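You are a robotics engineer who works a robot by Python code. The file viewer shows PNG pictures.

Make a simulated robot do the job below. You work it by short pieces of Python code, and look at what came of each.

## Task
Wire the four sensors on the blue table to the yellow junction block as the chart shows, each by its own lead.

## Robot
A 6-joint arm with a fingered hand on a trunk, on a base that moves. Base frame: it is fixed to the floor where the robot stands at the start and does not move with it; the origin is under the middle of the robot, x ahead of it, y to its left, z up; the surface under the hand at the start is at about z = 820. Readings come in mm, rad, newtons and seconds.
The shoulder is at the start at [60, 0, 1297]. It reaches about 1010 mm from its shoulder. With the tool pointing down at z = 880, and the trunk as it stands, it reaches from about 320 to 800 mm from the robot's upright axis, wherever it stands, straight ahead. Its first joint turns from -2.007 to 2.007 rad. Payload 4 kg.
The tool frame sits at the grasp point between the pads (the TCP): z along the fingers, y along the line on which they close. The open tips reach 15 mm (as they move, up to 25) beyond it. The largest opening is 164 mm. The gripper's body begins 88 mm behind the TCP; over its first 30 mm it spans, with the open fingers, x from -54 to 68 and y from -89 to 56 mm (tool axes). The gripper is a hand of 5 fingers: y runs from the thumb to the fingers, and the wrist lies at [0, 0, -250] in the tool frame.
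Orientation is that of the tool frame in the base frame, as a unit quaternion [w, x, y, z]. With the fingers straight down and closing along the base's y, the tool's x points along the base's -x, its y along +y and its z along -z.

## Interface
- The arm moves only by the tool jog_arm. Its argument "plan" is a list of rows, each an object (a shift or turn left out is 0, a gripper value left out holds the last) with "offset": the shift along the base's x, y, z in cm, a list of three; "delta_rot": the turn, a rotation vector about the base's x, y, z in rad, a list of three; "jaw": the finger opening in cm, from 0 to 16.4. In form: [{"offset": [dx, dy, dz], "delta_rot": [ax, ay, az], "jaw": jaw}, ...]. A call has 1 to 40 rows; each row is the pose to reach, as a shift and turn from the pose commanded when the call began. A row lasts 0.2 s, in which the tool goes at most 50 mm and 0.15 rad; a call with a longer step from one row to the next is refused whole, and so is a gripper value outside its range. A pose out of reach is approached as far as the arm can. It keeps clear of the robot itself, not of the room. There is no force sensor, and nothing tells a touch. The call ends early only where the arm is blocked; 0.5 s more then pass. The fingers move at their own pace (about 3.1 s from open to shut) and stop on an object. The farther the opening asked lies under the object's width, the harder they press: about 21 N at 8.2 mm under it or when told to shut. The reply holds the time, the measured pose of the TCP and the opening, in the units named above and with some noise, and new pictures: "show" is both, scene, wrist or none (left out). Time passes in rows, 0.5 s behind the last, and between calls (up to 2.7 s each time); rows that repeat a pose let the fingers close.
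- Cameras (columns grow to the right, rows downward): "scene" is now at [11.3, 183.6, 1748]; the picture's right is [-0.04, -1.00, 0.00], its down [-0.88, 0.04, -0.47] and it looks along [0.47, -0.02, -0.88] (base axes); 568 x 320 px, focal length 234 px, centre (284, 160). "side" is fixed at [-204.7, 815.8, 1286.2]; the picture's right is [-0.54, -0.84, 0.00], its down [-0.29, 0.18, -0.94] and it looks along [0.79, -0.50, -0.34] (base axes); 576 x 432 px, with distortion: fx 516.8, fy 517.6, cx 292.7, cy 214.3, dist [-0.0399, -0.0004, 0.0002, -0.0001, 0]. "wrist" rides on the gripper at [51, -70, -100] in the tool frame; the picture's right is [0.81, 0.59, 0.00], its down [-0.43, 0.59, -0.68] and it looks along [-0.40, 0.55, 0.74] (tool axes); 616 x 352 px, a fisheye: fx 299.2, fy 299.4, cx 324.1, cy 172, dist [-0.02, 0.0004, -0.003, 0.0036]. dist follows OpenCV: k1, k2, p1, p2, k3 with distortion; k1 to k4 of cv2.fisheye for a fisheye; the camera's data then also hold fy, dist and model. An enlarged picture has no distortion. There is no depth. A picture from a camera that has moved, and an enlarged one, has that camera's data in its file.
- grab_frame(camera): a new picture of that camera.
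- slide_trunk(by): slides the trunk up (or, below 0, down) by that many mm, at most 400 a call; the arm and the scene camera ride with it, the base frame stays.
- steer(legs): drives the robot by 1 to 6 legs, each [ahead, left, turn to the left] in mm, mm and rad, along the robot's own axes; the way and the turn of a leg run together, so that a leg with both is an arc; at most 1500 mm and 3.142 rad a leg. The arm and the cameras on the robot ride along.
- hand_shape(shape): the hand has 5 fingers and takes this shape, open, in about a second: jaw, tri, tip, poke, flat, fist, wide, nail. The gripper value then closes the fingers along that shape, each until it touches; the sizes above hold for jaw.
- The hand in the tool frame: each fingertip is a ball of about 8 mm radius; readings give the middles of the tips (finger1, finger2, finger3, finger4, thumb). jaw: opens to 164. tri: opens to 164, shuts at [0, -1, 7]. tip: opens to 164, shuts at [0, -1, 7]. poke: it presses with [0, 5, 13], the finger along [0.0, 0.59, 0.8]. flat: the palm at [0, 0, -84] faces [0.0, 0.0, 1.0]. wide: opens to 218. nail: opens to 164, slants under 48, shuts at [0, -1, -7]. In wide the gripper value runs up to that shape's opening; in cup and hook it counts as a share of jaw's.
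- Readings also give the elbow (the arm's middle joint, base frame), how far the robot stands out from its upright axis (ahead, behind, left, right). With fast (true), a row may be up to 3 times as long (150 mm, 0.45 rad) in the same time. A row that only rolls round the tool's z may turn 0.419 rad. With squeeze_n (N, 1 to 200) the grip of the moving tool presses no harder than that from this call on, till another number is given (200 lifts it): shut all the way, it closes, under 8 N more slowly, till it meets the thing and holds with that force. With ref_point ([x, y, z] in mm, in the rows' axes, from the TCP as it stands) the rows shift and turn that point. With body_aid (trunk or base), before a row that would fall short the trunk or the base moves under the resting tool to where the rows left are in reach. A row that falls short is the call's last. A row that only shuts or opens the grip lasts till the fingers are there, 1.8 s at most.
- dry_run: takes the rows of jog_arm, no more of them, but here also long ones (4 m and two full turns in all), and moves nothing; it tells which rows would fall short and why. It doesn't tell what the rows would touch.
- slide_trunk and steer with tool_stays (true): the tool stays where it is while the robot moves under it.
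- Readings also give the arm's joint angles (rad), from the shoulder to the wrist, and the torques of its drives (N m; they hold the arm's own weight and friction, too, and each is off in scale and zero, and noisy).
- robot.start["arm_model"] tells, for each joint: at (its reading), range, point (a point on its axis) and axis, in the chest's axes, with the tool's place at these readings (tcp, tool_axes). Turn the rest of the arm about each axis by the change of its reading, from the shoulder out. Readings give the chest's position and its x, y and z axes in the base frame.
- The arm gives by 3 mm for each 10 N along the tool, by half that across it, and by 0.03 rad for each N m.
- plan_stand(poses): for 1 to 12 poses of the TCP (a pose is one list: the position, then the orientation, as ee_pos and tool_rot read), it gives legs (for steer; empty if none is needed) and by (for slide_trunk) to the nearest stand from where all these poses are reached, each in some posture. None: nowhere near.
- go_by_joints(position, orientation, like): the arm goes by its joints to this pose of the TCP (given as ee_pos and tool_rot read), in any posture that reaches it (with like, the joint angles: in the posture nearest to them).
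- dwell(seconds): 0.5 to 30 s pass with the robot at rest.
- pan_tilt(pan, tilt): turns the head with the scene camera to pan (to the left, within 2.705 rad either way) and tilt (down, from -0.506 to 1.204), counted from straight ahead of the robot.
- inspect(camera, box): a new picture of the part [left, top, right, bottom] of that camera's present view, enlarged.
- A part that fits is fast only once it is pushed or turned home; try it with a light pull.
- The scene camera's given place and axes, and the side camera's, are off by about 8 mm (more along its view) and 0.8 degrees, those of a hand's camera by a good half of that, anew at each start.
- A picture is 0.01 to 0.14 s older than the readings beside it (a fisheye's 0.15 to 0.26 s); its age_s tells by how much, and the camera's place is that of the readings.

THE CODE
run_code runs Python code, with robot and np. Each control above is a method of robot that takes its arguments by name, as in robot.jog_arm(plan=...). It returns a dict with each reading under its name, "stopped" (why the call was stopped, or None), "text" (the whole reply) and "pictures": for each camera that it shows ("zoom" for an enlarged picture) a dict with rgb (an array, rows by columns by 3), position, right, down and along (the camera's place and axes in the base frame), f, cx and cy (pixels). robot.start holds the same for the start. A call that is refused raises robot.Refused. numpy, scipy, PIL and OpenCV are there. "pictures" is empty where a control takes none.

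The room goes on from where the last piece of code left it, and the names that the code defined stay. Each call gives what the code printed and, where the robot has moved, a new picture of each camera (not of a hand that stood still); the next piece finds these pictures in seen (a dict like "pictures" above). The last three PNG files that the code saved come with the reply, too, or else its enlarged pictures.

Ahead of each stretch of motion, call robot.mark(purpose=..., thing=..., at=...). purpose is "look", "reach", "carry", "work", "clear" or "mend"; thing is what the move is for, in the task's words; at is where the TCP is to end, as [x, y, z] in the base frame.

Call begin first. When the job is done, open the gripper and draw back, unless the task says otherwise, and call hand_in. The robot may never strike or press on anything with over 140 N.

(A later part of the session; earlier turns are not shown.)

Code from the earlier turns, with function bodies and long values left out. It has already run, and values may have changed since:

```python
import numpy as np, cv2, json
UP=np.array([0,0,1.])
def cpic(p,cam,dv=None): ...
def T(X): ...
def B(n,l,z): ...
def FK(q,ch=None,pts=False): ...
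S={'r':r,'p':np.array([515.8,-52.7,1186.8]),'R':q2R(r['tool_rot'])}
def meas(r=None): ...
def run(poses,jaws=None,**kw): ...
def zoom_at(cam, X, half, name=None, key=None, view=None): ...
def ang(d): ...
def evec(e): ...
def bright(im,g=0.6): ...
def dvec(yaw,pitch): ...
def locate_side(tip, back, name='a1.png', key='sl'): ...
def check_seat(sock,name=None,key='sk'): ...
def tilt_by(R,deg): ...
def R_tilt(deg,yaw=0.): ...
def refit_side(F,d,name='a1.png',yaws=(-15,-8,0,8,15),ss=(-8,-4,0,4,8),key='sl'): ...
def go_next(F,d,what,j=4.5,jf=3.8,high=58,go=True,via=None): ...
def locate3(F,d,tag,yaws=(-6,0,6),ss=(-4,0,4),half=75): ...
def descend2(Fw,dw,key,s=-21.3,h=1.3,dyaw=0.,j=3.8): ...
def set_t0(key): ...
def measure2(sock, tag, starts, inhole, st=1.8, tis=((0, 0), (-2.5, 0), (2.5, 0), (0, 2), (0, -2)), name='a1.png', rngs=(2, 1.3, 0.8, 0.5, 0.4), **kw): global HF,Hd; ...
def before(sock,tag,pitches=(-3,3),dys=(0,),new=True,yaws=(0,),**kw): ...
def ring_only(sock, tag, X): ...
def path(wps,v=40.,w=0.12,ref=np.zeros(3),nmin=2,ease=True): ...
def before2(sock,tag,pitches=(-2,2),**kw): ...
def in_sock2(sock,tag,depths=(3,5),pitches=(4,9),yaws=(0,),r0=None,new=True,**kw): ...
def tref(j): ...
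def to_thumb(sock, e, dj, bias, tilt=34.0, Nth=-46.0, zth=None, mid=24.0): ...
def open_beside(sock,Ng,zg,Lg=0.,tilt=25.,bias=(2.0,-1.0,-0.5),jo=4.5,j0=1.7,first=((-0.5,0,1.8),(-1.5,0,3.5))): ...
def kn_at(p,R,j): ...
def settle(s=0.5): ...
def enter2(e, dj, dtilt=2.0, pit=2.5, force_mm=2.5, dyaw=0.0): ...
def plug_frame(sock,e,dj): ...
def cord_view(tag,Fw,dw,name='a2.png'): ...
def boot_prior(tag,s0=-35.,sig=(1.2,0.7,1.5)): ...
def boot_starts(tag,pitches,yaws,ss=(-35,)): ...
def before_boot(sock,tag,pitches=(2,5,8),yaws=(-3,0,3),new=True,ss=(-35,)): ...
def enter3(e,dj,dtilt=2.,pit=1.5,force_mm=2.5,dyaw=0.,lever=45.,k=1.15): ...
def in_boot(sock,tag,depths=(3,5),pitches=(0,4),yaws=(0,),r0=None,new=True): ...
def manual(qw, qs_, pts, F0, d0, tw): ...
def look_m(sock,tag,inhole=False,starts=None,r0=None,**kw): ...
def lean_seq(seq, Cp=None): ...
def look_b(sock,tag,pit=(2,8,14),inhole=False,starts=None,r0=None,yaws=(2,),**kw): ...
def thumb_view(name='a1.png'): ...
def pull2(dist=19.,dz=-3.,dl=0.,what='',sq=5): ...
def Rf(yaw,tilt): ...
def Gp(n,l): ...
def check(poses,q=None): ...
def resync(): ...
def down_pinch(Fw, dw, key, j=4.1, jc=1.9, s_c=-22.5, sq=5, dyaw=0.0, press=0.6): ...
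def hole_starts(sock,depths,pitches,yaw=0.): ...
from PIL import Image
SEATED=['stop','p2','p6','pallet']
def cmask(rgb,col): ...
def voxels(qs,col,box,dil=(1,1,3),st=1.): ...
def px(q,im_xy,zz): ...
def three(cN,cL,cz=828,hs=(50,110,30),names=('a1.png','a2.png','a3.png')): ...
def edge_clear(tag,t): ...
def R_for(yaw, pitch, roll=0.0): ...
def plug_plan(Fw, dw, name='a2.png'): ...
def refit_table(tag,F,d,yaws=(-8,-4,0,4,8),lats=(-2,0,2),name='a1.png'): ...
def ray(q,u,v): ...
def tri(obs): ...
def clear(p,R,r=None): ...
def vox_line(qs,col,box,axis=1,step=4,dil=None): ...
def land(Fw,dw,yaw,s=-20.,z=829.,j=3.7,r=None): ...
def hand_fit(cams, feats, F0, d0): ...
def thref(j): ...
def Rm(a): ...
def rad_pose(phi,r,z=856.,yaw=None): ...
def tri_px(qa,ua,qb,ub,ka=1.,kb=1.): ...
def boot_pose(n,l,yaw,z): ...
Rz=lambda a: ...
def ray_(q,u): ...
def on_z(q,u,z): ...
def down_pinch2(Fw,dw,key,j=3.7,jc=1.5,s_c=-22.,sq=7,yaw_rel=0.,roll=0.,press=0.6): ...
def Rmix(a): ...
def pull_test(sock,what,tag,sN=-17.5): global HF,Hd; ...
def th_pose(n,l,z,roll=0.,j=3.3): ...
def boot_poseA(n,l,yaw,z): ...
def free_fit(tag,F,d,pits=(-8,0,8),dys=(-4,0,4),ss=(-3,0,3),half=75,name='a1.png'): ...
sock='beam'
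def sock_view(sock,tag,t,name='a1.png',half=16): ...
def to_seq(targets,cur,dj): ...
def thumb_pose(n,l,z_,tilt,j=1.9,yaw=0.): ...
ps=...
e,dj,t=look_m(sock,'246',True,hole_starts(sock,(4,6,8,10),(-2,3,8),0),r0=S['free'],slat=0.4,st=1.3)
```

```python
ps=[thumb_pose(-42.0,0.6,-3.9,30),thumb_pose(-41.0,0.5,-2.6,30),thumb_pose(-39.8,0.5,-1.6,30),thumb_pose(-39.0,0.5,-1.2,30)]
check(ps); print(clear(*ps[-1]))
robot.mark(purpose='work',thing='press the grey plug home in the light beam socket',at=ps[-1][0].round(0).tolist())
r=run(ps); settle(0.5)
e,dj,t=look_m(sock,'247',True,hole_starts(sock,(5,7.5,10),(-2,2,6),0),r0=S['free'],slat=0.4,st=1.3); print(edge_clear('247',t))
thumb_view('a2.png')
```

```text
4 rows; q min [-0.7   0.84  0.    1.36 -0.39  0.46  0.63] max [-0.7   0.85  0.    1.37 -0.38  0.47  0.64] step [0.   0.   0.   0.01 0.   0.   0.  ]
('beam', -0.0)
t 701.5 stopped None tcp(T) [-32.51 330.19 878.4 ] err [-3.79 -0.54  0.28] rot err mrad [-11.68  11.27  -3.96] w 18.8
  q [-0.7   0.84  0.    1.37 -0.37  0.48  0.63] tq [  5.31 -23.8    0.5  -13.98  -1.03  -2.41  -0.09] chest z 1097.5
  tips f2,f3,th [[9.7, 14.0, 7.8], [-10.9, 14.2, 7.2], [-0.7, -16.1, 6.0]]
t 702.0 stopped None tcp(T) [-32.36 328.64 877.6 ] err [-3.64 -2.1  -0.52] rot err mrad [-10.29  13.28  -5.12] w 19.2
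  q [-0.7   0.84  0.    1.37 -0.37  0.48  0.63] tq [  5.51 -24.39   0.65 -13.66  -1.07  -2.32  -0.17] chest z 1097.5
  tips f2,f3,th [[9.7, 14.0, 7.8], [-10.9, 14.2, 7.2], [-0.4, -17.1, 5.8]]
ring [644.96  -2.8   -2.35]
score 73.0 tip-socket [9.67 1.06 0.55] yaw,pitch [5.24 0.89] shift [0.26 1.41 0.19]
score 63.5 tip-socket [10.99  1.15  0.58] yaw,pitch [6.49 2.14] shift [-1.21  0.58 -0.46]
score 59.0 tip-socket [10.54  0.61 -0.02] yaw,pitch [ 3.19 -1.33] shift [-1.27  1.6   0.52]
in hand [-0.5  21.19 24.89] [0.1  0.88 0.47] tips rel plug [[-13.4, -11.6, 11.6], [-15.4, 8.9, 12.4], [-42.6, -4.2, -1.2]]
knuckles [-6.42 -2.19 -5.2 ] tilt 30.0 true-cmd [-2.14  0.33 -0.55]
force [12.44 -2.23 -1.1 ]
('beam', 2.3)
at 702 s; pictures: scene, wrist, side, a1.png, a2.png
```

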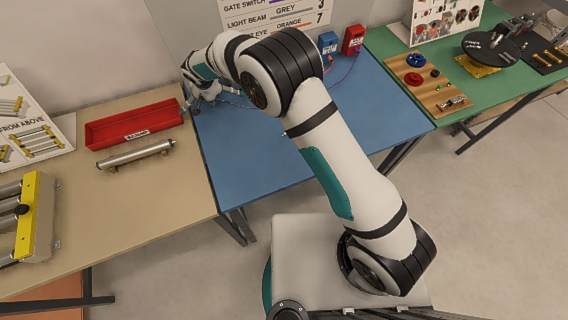

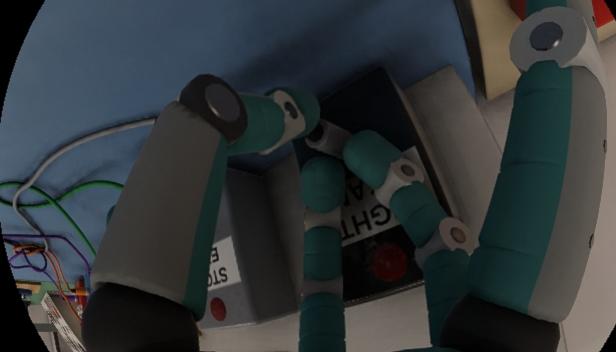

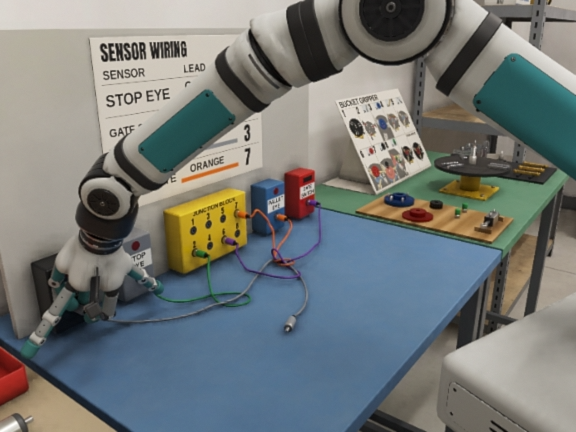

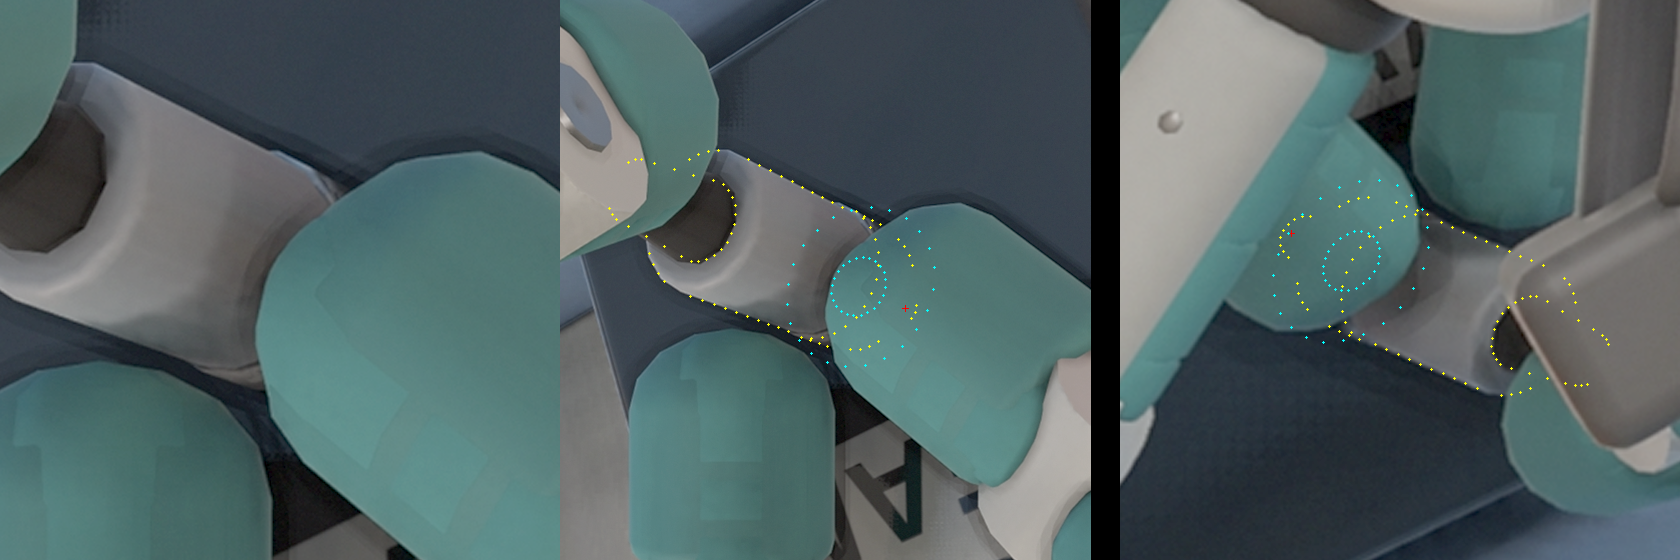

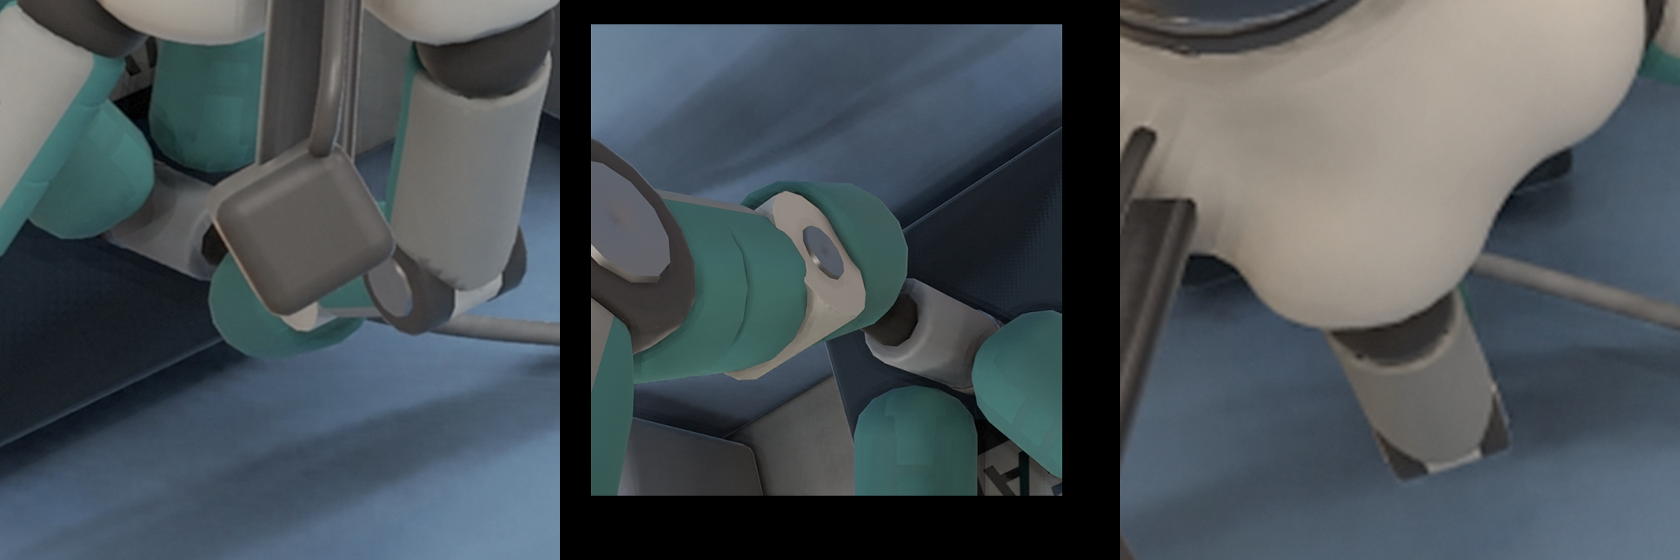

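```python
e,dj,t=pull_test(sock,'the grey plug in the light beam socket','248')
```

```text
[-11.52   0.6  -16.74]
11 rows; q min [-0.71  0.82  0.    1.38 -0.43  0.42  0.64] max [-0.7   0.84  0.    1.42 -0.38  0.46  0.7 ] step [0.   0.01 0.   0.02 0.01 0.01 0.01]
[('beam', 2.1), ('beam', 5.3), ('beam', 6.2), ('beam', 6.2), ('beam', 6.2), ('beam', 6.2), ('beam', 6.2), ('beam', 7.7), ('beam', 8.9), ('beam', 9.2)]
t 705.4 stopped None tcp(T) [-42.31 329.75 861.5 ] err [ 0.92 -1.59  0.12] rot err mrad [-6.7   4.87 -1.62] w 24.7
  q [-0.71  0.83  0.    1.43 -0.43  0.43  0.7 ] tq [  0.75 -21.96   0.01  -8.34   0.    -0.04  -0.02] chest z 1097.4
  tips f2,f3,th [[12.4, 13.1, 5.0], [-12.7, 14.7, 5.1], [-0.4, -11.5, 2.1]]
t 705.9 stopped None tcp(T) [-42.53 329.73 861.6 ] err [ 0.7  -1.61  0.22] rot err mrad [-6.7   4.87 -1.62] w 25.0
  q [-0.71  0.83  0.    1.43 -0.43  0.43  0.7 ] tq [  1.27 -21.81   0.04  -8.54  -0.05  -0.12  -0.05] chest z 1097.4
  tips f2,f3,th [[12.4, 13.1, 5.0], [-12.7, 14.7, 5.1], [0.3, -12.1, 2.2]]
ring [572.3    2.75   2.  ]
score 69.8 tip-socket [ 9.26 -0.07 -0.01] yaw,pitch [ 0.05 -1.41] shift [1.74 0.39 0.27]
score 58.5 tip-socket [ 5.41  0.17 -0.3 ] yaw,pitch [-2.35 -5.25] shift [ 1.15 -0.11 -0.16]
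score 50.0 tip-socket [0.43 0.14 1.5 ] yaw,pitch [-5.84 -6.86] shift [0.51 1.8  2.93]
in hand [-0.57 36.11 16.1 ] [0.   0.86 0.52] tips rel plug [[-25.4, -13.1, -2.5], [-24.1, 12.0, -1.5], [-48.5, -1.0, -13.0]]
knuckles [-14.26 -10.59 -15.19] tilt 30.0 true-cmd [ 3.19 -0.51  0.65]
force [-1.78 -0.46 -0.56]
at 706 s; pictures: scene, wrist, side, a1.png
```

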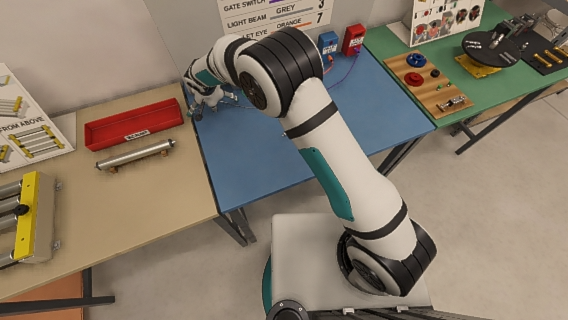

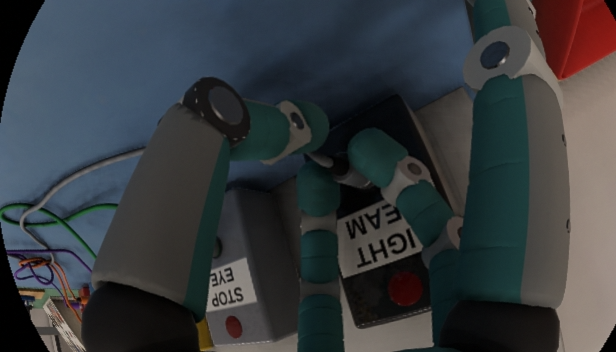

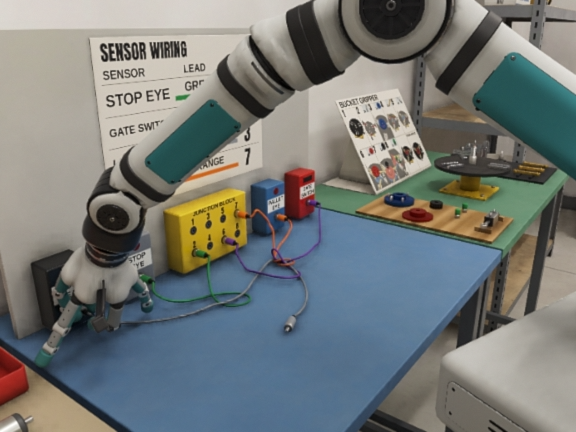

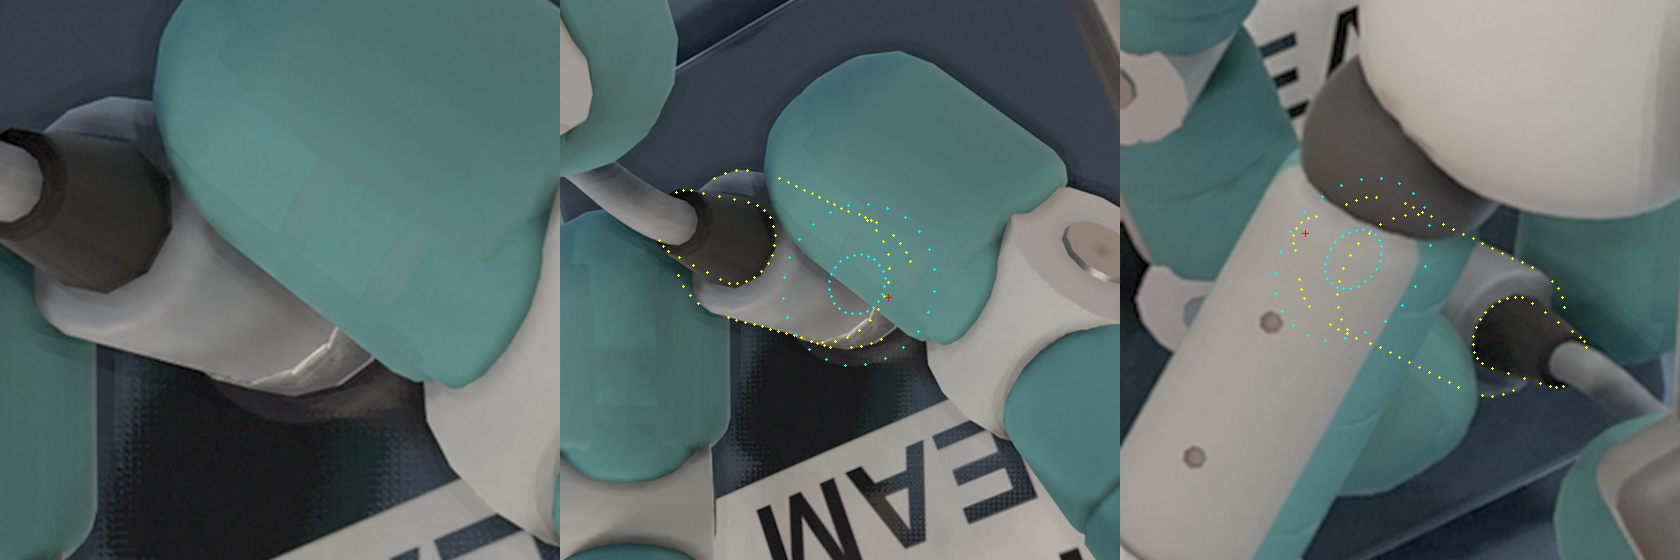

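```python
p0,R0=S['p'].copy(),S['R'].copy()
ps=[(p0,R0),(p0+evec((-3,0.3,2)),R0),(p0+evec((-8,0.8,10)),R0),(p0+evec((-15,2,24)),tilt_by(R0,-2)),(p0+evec((-28,2,42)),tilt_by(R0,-6)),(p0+evec((-50,-5,58)),tilt_by(R0,-12)),(p0+evec((-80,-22,66)),tilt_by(R0,-19)),(p0+evec((-105,-45,68)),tilt_by(R0,-25)),(p0+evec((-118,-62,66)),tilt_by(R0,-29)),(p0+evec((-120,-65,66)),tilt_by(R0,-30))]
check(ps); print([clear(*q_,S['r188']) for q_ in ps[:5]])
robot.mark(purpose='clear',thing='grey plug in the light beam socket',at=ps[-1][0].round(0).tolist())
r=run(ps,[3.7]+[None]*9); settle(0.5)
SEATED.append('beam')
print(check_seat('beam','a2.png'))
```

```text
10 rows; q min [-0.72  0.64  0.    1.43 -0.44  0.41  0.24] max [-0.61  0.83  0.    1.48 -0.    1.02  0.71] step [0.04 0.04 0.   0.02 0.1  0.13 0.1 ]
[('beam', 9.2), ('beam', 12.2), ('beam', 17.2), ('beam', 23.3), ('beam', 34.8)]
t 708.8 stopped None tcp(T) [-163.98  264.77  927.3 ] err [-0.74 -1.56 -0.08] rot err mrad [-6.08  1.76  3.41] w 37.9
  q [-0.61  0.65  0.    1.47 -0.    1.03  0.24] tq [  1.23 -20.1    0.71 -10.01  -0.14   0.     0.01] chest z 1097.4
  tips f2,f3,th [[16.4, 21.5, 5.7], [-16.1, 21.3, 5.9], [0.0, -26.8, 6.9]]
t 709.3 stopped None tcp(T) [-163.5   264.91  927.7 ] err [-0.26 -1.42  0.32] rot err mrad [-6.07  1.76  1.76] w 37.9
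  q [-0.61  0.65  0.    1.47 -0.    1.03  0.24] tq [  1.02 -19.79   0.48  -9.77  -0.06  -0.04   0.05] chest z 1097.4
  tips f2,f3,th [[16.4, 21.5, 5.7], [-16.1, 21.3, 5.9], [0.0, -26.8, 6.9]]
beam score 69 depth 9.52 yaw,pitch [ 0.55 -0.97]
[[[108 109 110]
  [158 158 157]
  [197 196 194]
  ...
  [107 109 108]
  [107 109 108]
  [107 109 107]]

 [[101 103 104]
  [151 152 151]
  [193 193 191]
  ...
  [107 108 107]
  [107 108 107]
  [107 108 107]]

 [[ 91  93  95]
  [142 143 143]
  [187 186 185]
  ...
  [107 108 107]
  [107 108 107]
  [107 108 107]]

 ...

 [[ 37  47  57]
  [ 37  47  56]
  [ 37  46  55]
  ...
  [ 99 125 152]
  [ 99 125 152]
  [ 99 125 152]]

 [[ 39  47  56]
  [ 39  47  56]
  [ 39  46  55]
  ...
  [ 99 125 152]
  [ 99 125 152]
  [100 126 152]]

 [[ 39  47  56]
  [ 39  47  56]
  [ 39  47  55]
  ...
  [100 125 152]
  [ 99 125 152]
  [100 126 152]]]
at 709 s; pictures: scene, wrist, side, a2.png
```

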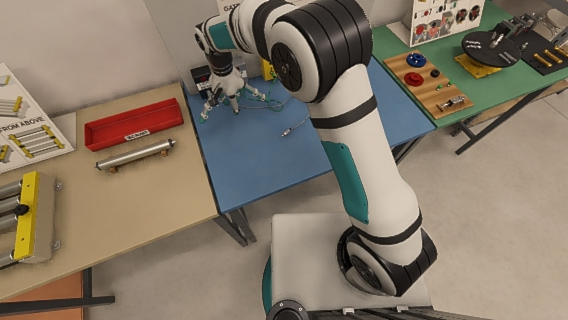

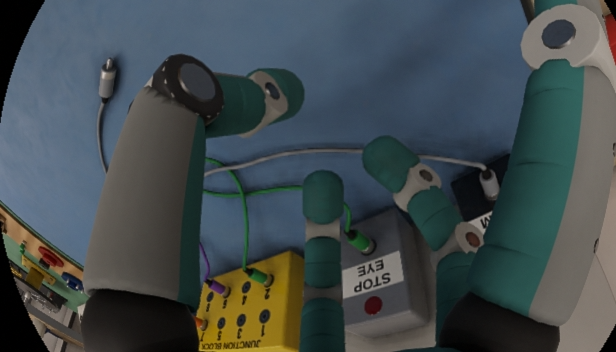

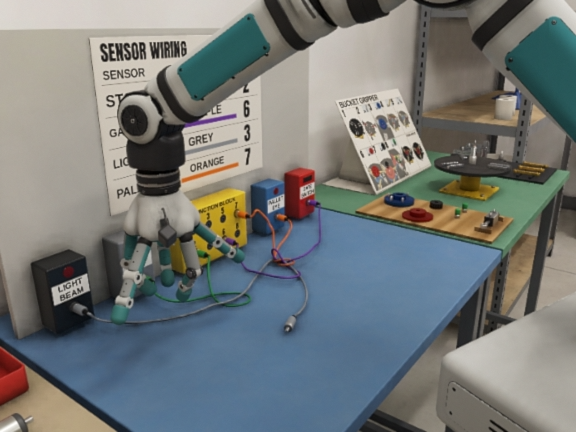

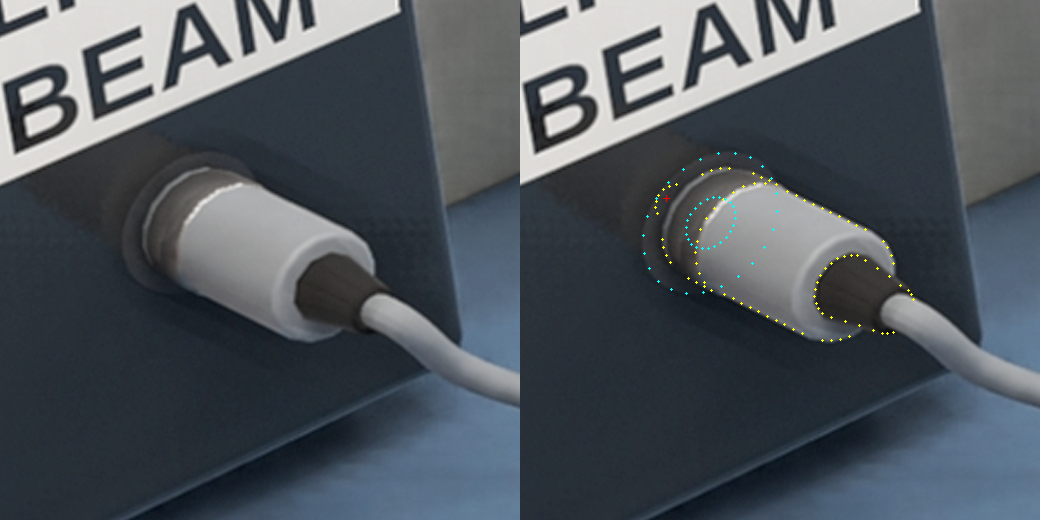

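```python
FB,dB=locate_side((286,330),(294,316),name=None)
qa=cpic(zoom_at('side',B(-110,-30,860),75,None),'side'); Image.fromarray(bright(qa['rgb'],0.8)).resize((1152,int(qa['rgb'].shape[0]*2)),Image.BICUBIC).save('a1.png')
qb=cpic(zoom_at('wrist',B(-90,-30,860),70,None),'wrist'); Image.fromarray(bright(qb['rgb'],0.7)).resize((qb['rgb'].shape[1]*2,qb['rgb'].shape[0]*2),Image.BICUBIC).save('a2.png'); print(qa['rgb'].shape,qb['rgb'].shape)
plug_plan(FB,dB,'a3.png')
```

```text
score 49 [-280.46  125.58  827.47] [112.09   0.  ]
(435, 576, 3) (616, 616, 3)
at 709 s; pictures: a1.png, a2.png, a3.png
```

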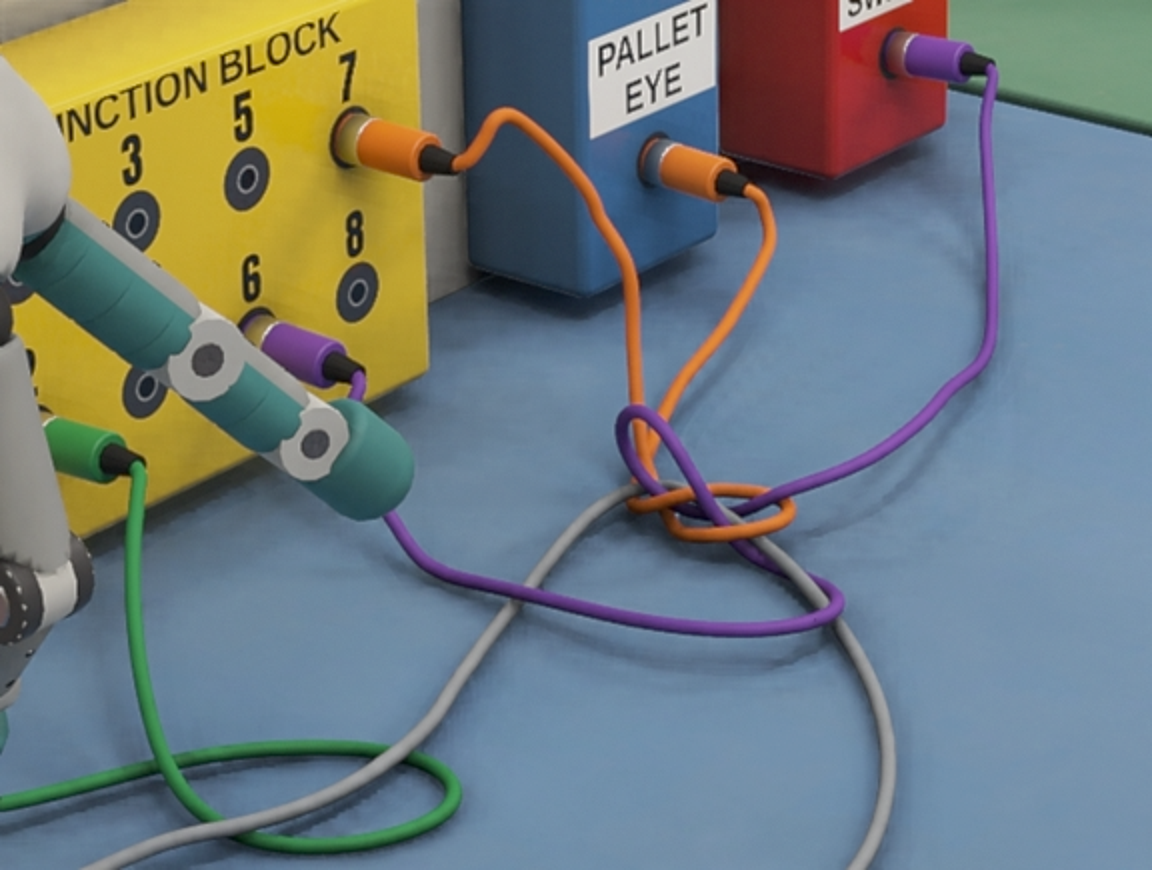

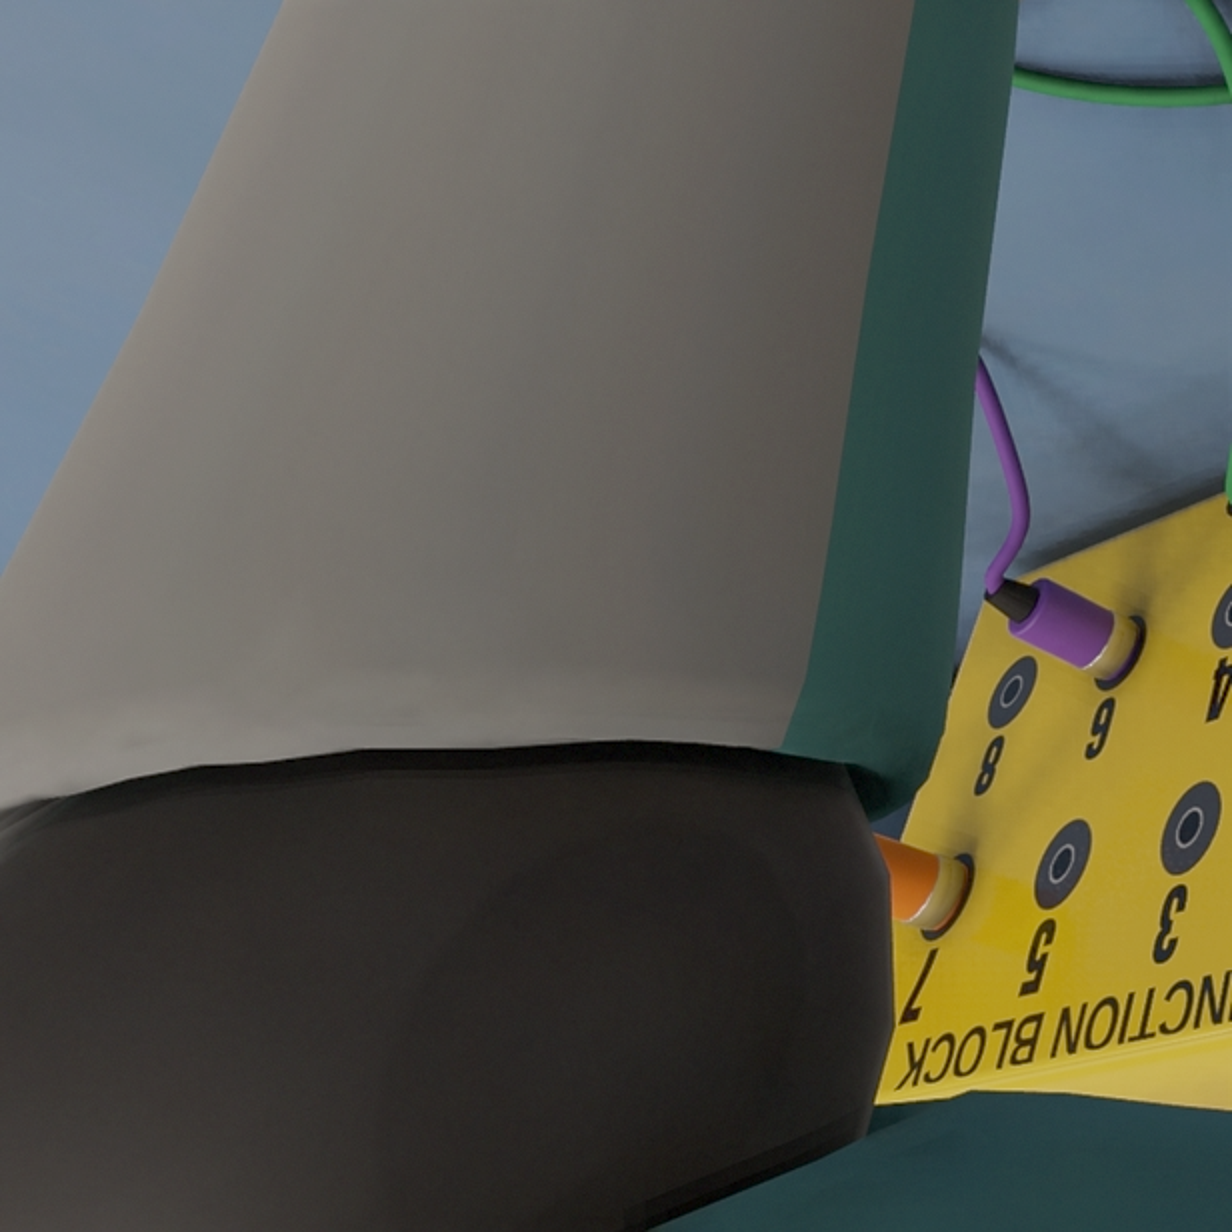

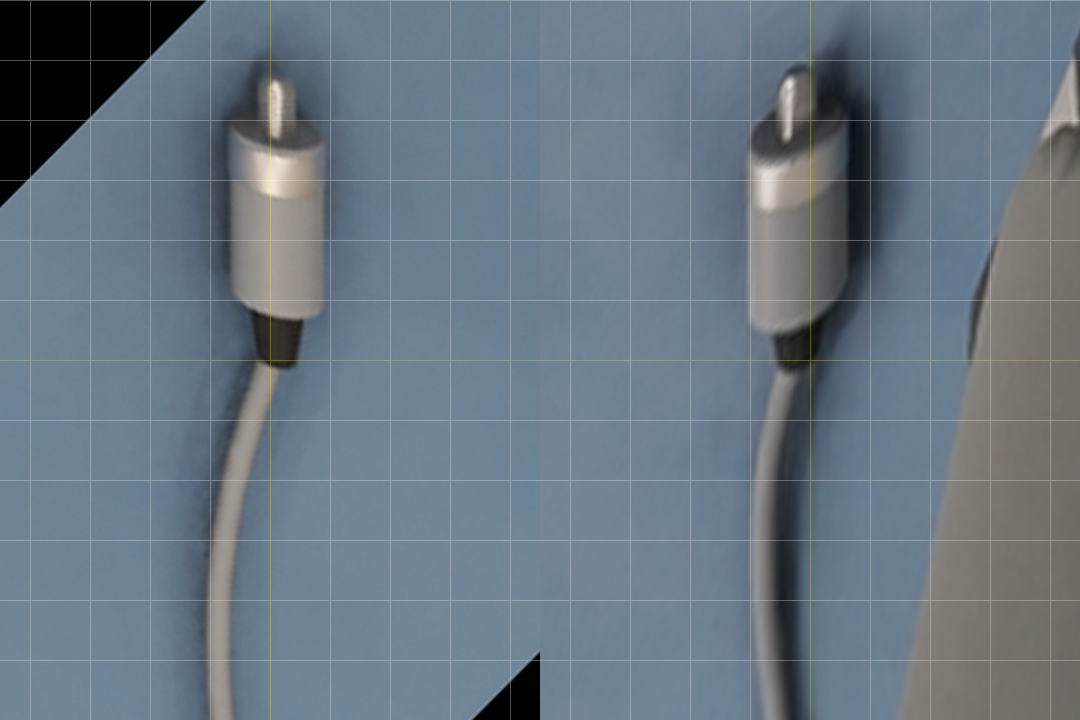

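```python
Fw,dw=FB.copy(),dB/np.linalg.norm(dB)
ph,Rh,tips=land(Fw,dw,ang(dw)[0]+1.5,s=-20,z=848); ph=ph-evec((0.5,-0.5,0))
p0=S['p'].copy()
wps=[(0.45*p0+0.55*ph+UP*12,Rf(60,0)),(ph+UP*10+evec((4,6,0)),Rf(105,0)),(ph,Rh)]
ps=path(wps,v=20,w=0.145); check(ps); print(min(clear(p,R)[::-1] for p,R in ps),[T(x).round(0) for x in tips])
robot.mark(purpose='reach',thing='other plug of the grey lead, lengthwise pinch',at=ph.round(0).tolist())
r=run(ps); settle(0.5)
Fw,dw=locate3(Fw,dw,'249',yaws=(-5,0,5),ss=(-4,0,4))
plug_plan(Fw,dw)
qb=cpic(zoom_at('scene',B(-90,-60,870),30,None),'scene'); Image.fromarray(bright(qb['rgb'],0.8)).resize((qb['rgb'].shape[1]*2,qb['rgb'].shape[0]*2),Image.BICUBIC).save('a3.png')
```

```text
Traceback (most recent call last):
  File "code16", line 45, in check
    q,e=IK(p,R,q,np.array(S['r']['chest position'])); Q.append(q)
        ~~^^^^^^^^^^^^^^^^^^^^^^^^^^^^^^^^^^^^^^^^^^
  File "code15", line 20, in IK
    s=least_squares(f,np.array(q0)[IDX],method='lm')
  File "code15", line 18, in f
    q=np.zeros(7);q[IDX]=x;pp,RR=FK(q,ch)
                                 ~~^^^^^^
  File "code15", line 11, in FK
    Ri=Rot.from_rotvec(JA[i]/np.linalg.norm(JA[i])*(q[i]-qa[i])).as_matrix()
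                                                         ~~^^^
KeyError: 0
at 709 s; pictures: none, as the robot has not moved
```

```python
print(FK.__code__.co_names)
am=robot.start['arm_model']; print(type(am), list(am.keys()) if isinstance(am,dict) else len(am))
print(str(am)[:900])
```

```text
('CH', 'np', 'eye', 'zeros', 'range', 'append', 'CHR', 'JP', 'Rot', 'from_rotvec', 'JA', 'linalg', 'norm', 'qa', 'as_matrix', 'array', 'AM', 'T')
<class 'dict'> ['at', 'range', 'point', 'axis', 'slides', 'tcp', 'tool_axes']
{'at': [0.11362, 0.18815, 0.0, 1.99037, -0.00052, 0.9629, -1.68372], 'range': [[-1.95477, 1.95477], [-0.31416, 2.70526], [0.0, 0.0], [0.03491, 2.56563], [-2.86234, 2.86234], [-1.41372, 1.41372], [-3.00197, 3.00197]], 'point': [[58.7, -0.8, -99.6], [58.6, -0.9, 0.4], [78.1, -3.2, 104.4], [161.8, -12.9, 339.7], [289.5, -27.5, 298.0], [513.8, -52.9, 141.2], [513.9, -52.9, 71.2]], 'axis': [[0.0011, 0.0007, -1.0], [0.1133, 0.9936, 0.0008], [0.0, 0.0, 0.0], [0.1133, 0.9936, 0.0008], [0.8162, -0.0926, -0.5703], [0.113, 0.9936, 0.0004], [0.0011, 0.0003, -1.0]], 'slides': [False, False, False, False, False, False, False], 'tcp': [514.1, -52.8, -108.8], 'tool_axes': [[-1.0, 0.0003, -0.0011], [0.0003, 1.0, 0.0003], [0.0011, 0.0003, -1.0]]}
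at 709 s; pictures: none, as the robot has not moved
```

```python
qa=np.array(am['at'],float)
pf,Rf_=FK(np.array(S['r']['joint angles']),np.array(S['r']['chest position'])); dfk=pf-meas()[0]; print('FK-meas',dfk); assert np.linalg.norm(dfk)<8
wps=[(0.45*p0+0.55*ph+UP*12,Rf(60,0)),(ph+UP*10+evec((4,6,0)),Rf(105,0)),(ph,Rh)]
ps=path(wps,v=20,w=0.145); check(ps); print(min(clear(p,R)[::-1] for p,R in ps),[T(x).round(0) for x in tips])
robot.mark(purpose='reach',thing='other plug of the grey lead, lengthwise pinch',at=ph.round(0).tolist())
r=run(ps); settle(0.5)
Fw,dw=locate3(Fw,dw,'249',yaws=(-5,0,5),ss=(-4,0,4))
plug_plan(Fw,dw)
pic_b=cpic(zoom_at('scene',B(-90,-60,870),30,None),'scene'); Image.fromarray(bright(pic_b['rgb'],0.8)).resize((pic_b['rgb'].shape[1]*2,pic_b['rgb'].shape[0]*2),Image.BICUBIC).save('a3.png')
```

```text
FK-meas [-0.9  -0.05  1.51]
19 rows; q min [-0.6   0.48  0.    1.49 -0.    0.7  -2.05] max [-0.3   0.64  0.    1.95 -0.    1.01  0.18] step [0.03 0.02 0.   0.04 0.   0.02 0.16]
(86.8, 'plug_p2') [array([-354.,    8.,  866.]), array([-288.,  101.,  849.]), array([-258.,  113.,  849.]), array([-145.,   99.,  866.]), array([-254.,   63.,  848.])]
t 713.4 stopped None tcp(T) [-265.42   87.35  856.1 ] err [-0.53 -0.61  1.3 ] rot err mrad [ 2.61 -1.1  -4.67] w 37.9
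  q [-0.3   0.49  0.    1.96  0.    0.69 -2.05] tq [  1.67 -15.62   0.31  -7.53  -0.1   -0.17  -0.05] chest z 1098.1
  tips f2,f3,th [[16.4, 21.5, 5.7], [-16.1, 21.3, 5.9], [0.0, -26.8, 6.9]]
t 713.9 stopped None tcp(T) [-265.55   87.29  856.1 ] err [-0.66 -0.67  1.3 ] rot err mrad [ 2.61 -1.1  -6.52] w 37.9
  q [-0.3   0.49  0.    1.96  0.    0.69 -2.05] tq [  1.33 -16.65   0.49  -8.17  -0.09  -0.11   0.  ] chest z 1098.1
  tips f2,f3,th [[16.4, 21.5, 5.7], [-16.1, 21.3, 5.9], [0.0, -26.8, 6.9]]
score 62 free dz 0.4
wrist [-278.16  124.89  827.47] [112.23   0.  ] rel guess [-1.51  1.87 -0.  ] picture-command [ 0.65 -1.76  0.28] picture-reading [ 1.3  -1.09 -1.02]
at 714 s; pictures: scene, wrist, side, a1.png, a2.png, a3.png
```

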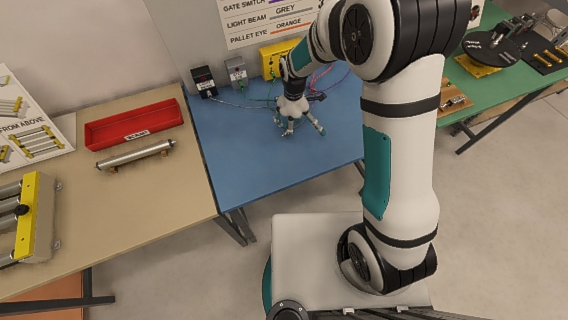

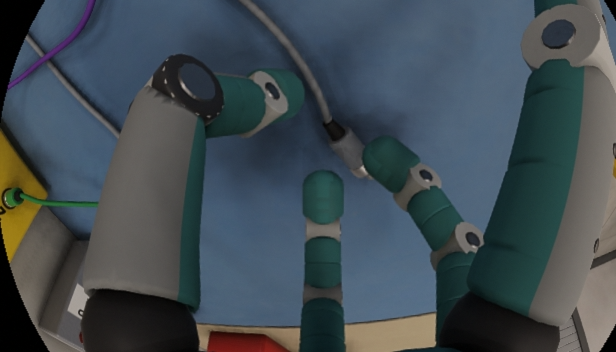

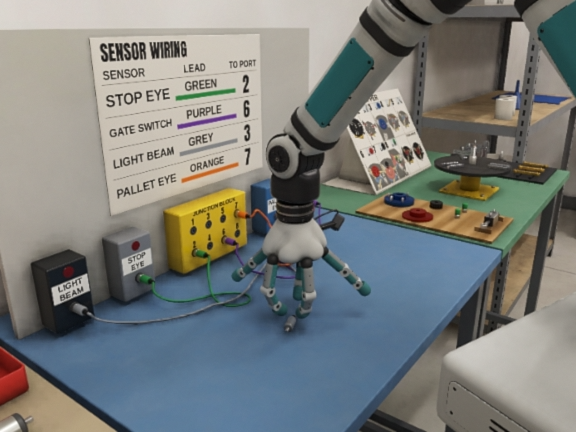

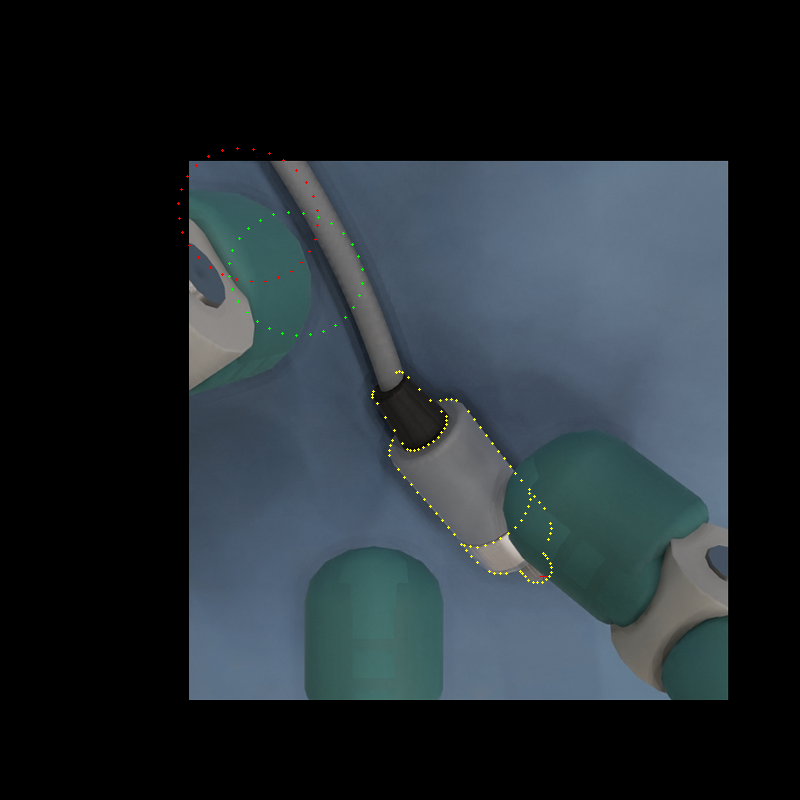

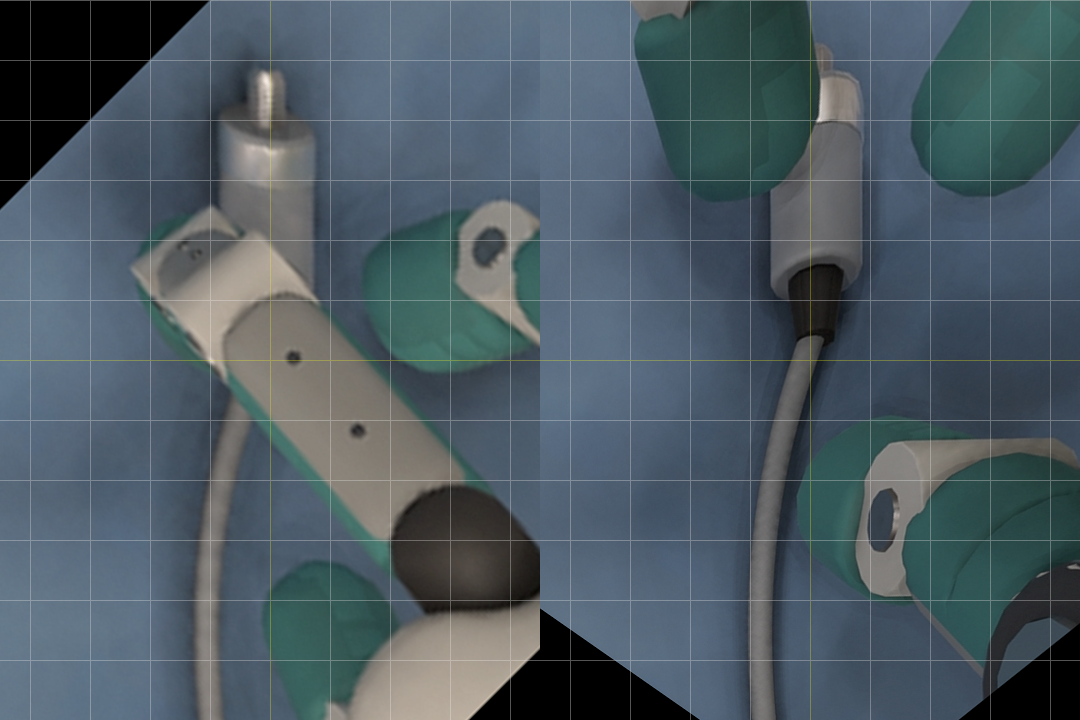

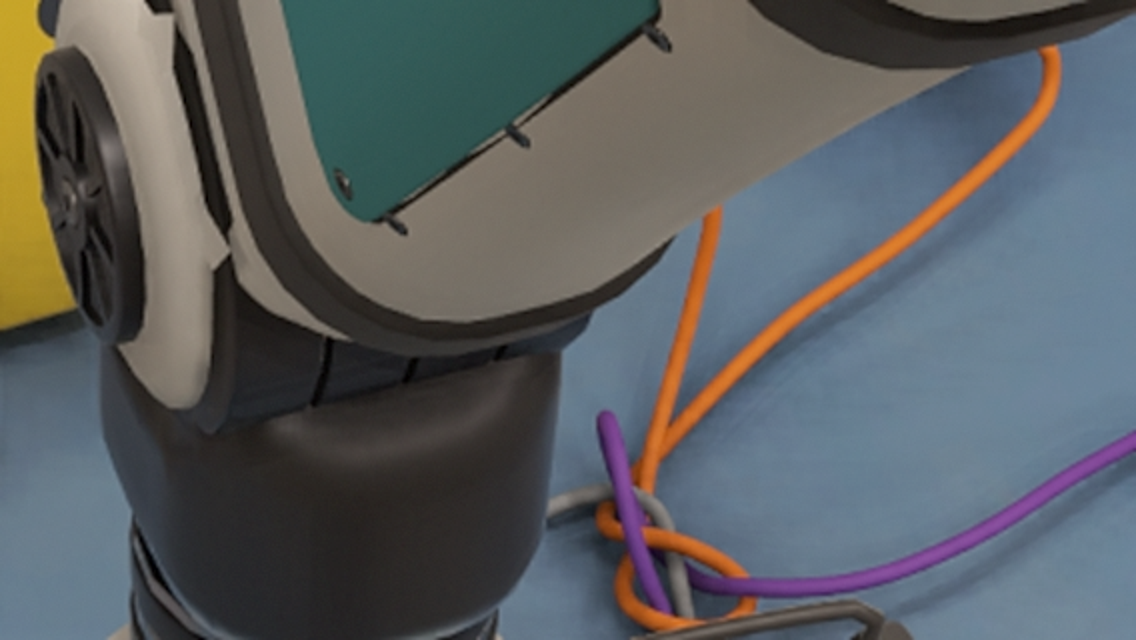

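```python
robot.mark(purpose='reach',thing='other plug of the grey lead, lengthwise pinch',at=(S['p']-19*UP).round(0).tolist())
r=down_pinch2(Fw,dw,'w249',jc=2.7,s_c=-21.0,sq=5,yaw_rel=1.5,roll=0,press=0.8)
R0=S['R'].copy(); p0=S['p'].copy()
r=run([(p0,R0),(p0,R0),(p0,R0)],[2.05,2.18,None],squeeze_n=5); settle(0.5)
F2,d2,hf,hd=free_fit('250',Fw-3*dw,dw)
plug_plan(F2,dvec(ang(d2)[0],0))
```

```text
move [ -0.31   2.29 -20.59]
7 rows; q min [-0.3   0.5   0.    1.94 -0.    0.66 -2.05] max [-0.3   0.54  0.    1.94 -0.    0.69 -2.05] step [0.   0.02 0.   0.   0.   0.01 0.  ]
outer tips [array([-352.,    9.,  845.]), array([-144.,  100.,  845.])]
t 716.3 stopped None tcp(T) [-261.63   89.44  835.6 ] err [0.98 0.88 1.39] rot err mrad [ 0.76 -1.85  1.85] w 27.6
  q [-0.3   0.53  0.    1.95  0.    0.66 -2.05] tq [  0.89 -16.48   0.13  -7.44   0.01   0.06  -0.15] chest z 1098.2
  tips f2,f3,th [[14.5, 16.8, 6.5], [-14.3, 16.6, 6.2], [0.6, -21.3, 6.5]]
t 717.8 stopped None tcp(T) [-261.51   89.18  836.1 ] err [1.1  0.62 1.89] rot err mrad [ 0.76 -1.85  1.85] w 21.7
  q [-0.3   0.53  0.    1.95  0.    0.66 -2.05] tq [  1.06 -14.76   0.56  -6.85   0.    -0.02  -0.03] chest z 1098.2
  tips f2,f3,th [[12.3, 16.3, 6.8], [-12.9, 15.2, 6.7], [0.3, -18.9, 7.1]]
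t 718.4 stopped None tcp(T) [-263.12   88.62  835.7 ] err [-0.51  0.06  1.49] rot err mrad [1.85 0.76 1.85] w 20.2
  q [-0.3   0.53  0.    1.94  0.    0.66 -2.05] tq [  1.09 -14.44  -0.3   -6.81   0.03  -0.18  -0.06] chest z 1098.2
  tips f2,f3,th [[12.3, 16.3, 6.8], [-12.9, 15.2, 6.7], [0.3, -18.9, 7.1]]
fit 57 [-274.58  122.5   828.27] [108.59  -0.82] next [57, 57, 57, 57]
tips rel plug (s,right,up) [[-20.8, -13.3, 1.3], [-19.6, 11.8, 1.4], [-54.8, 1.8, 0.5]] in hand [-2.89 35.8   8.42] [-0.09  1.    0.02]
at 718 s; pictures: scene, wrist, side, a1.png, a2.png
```

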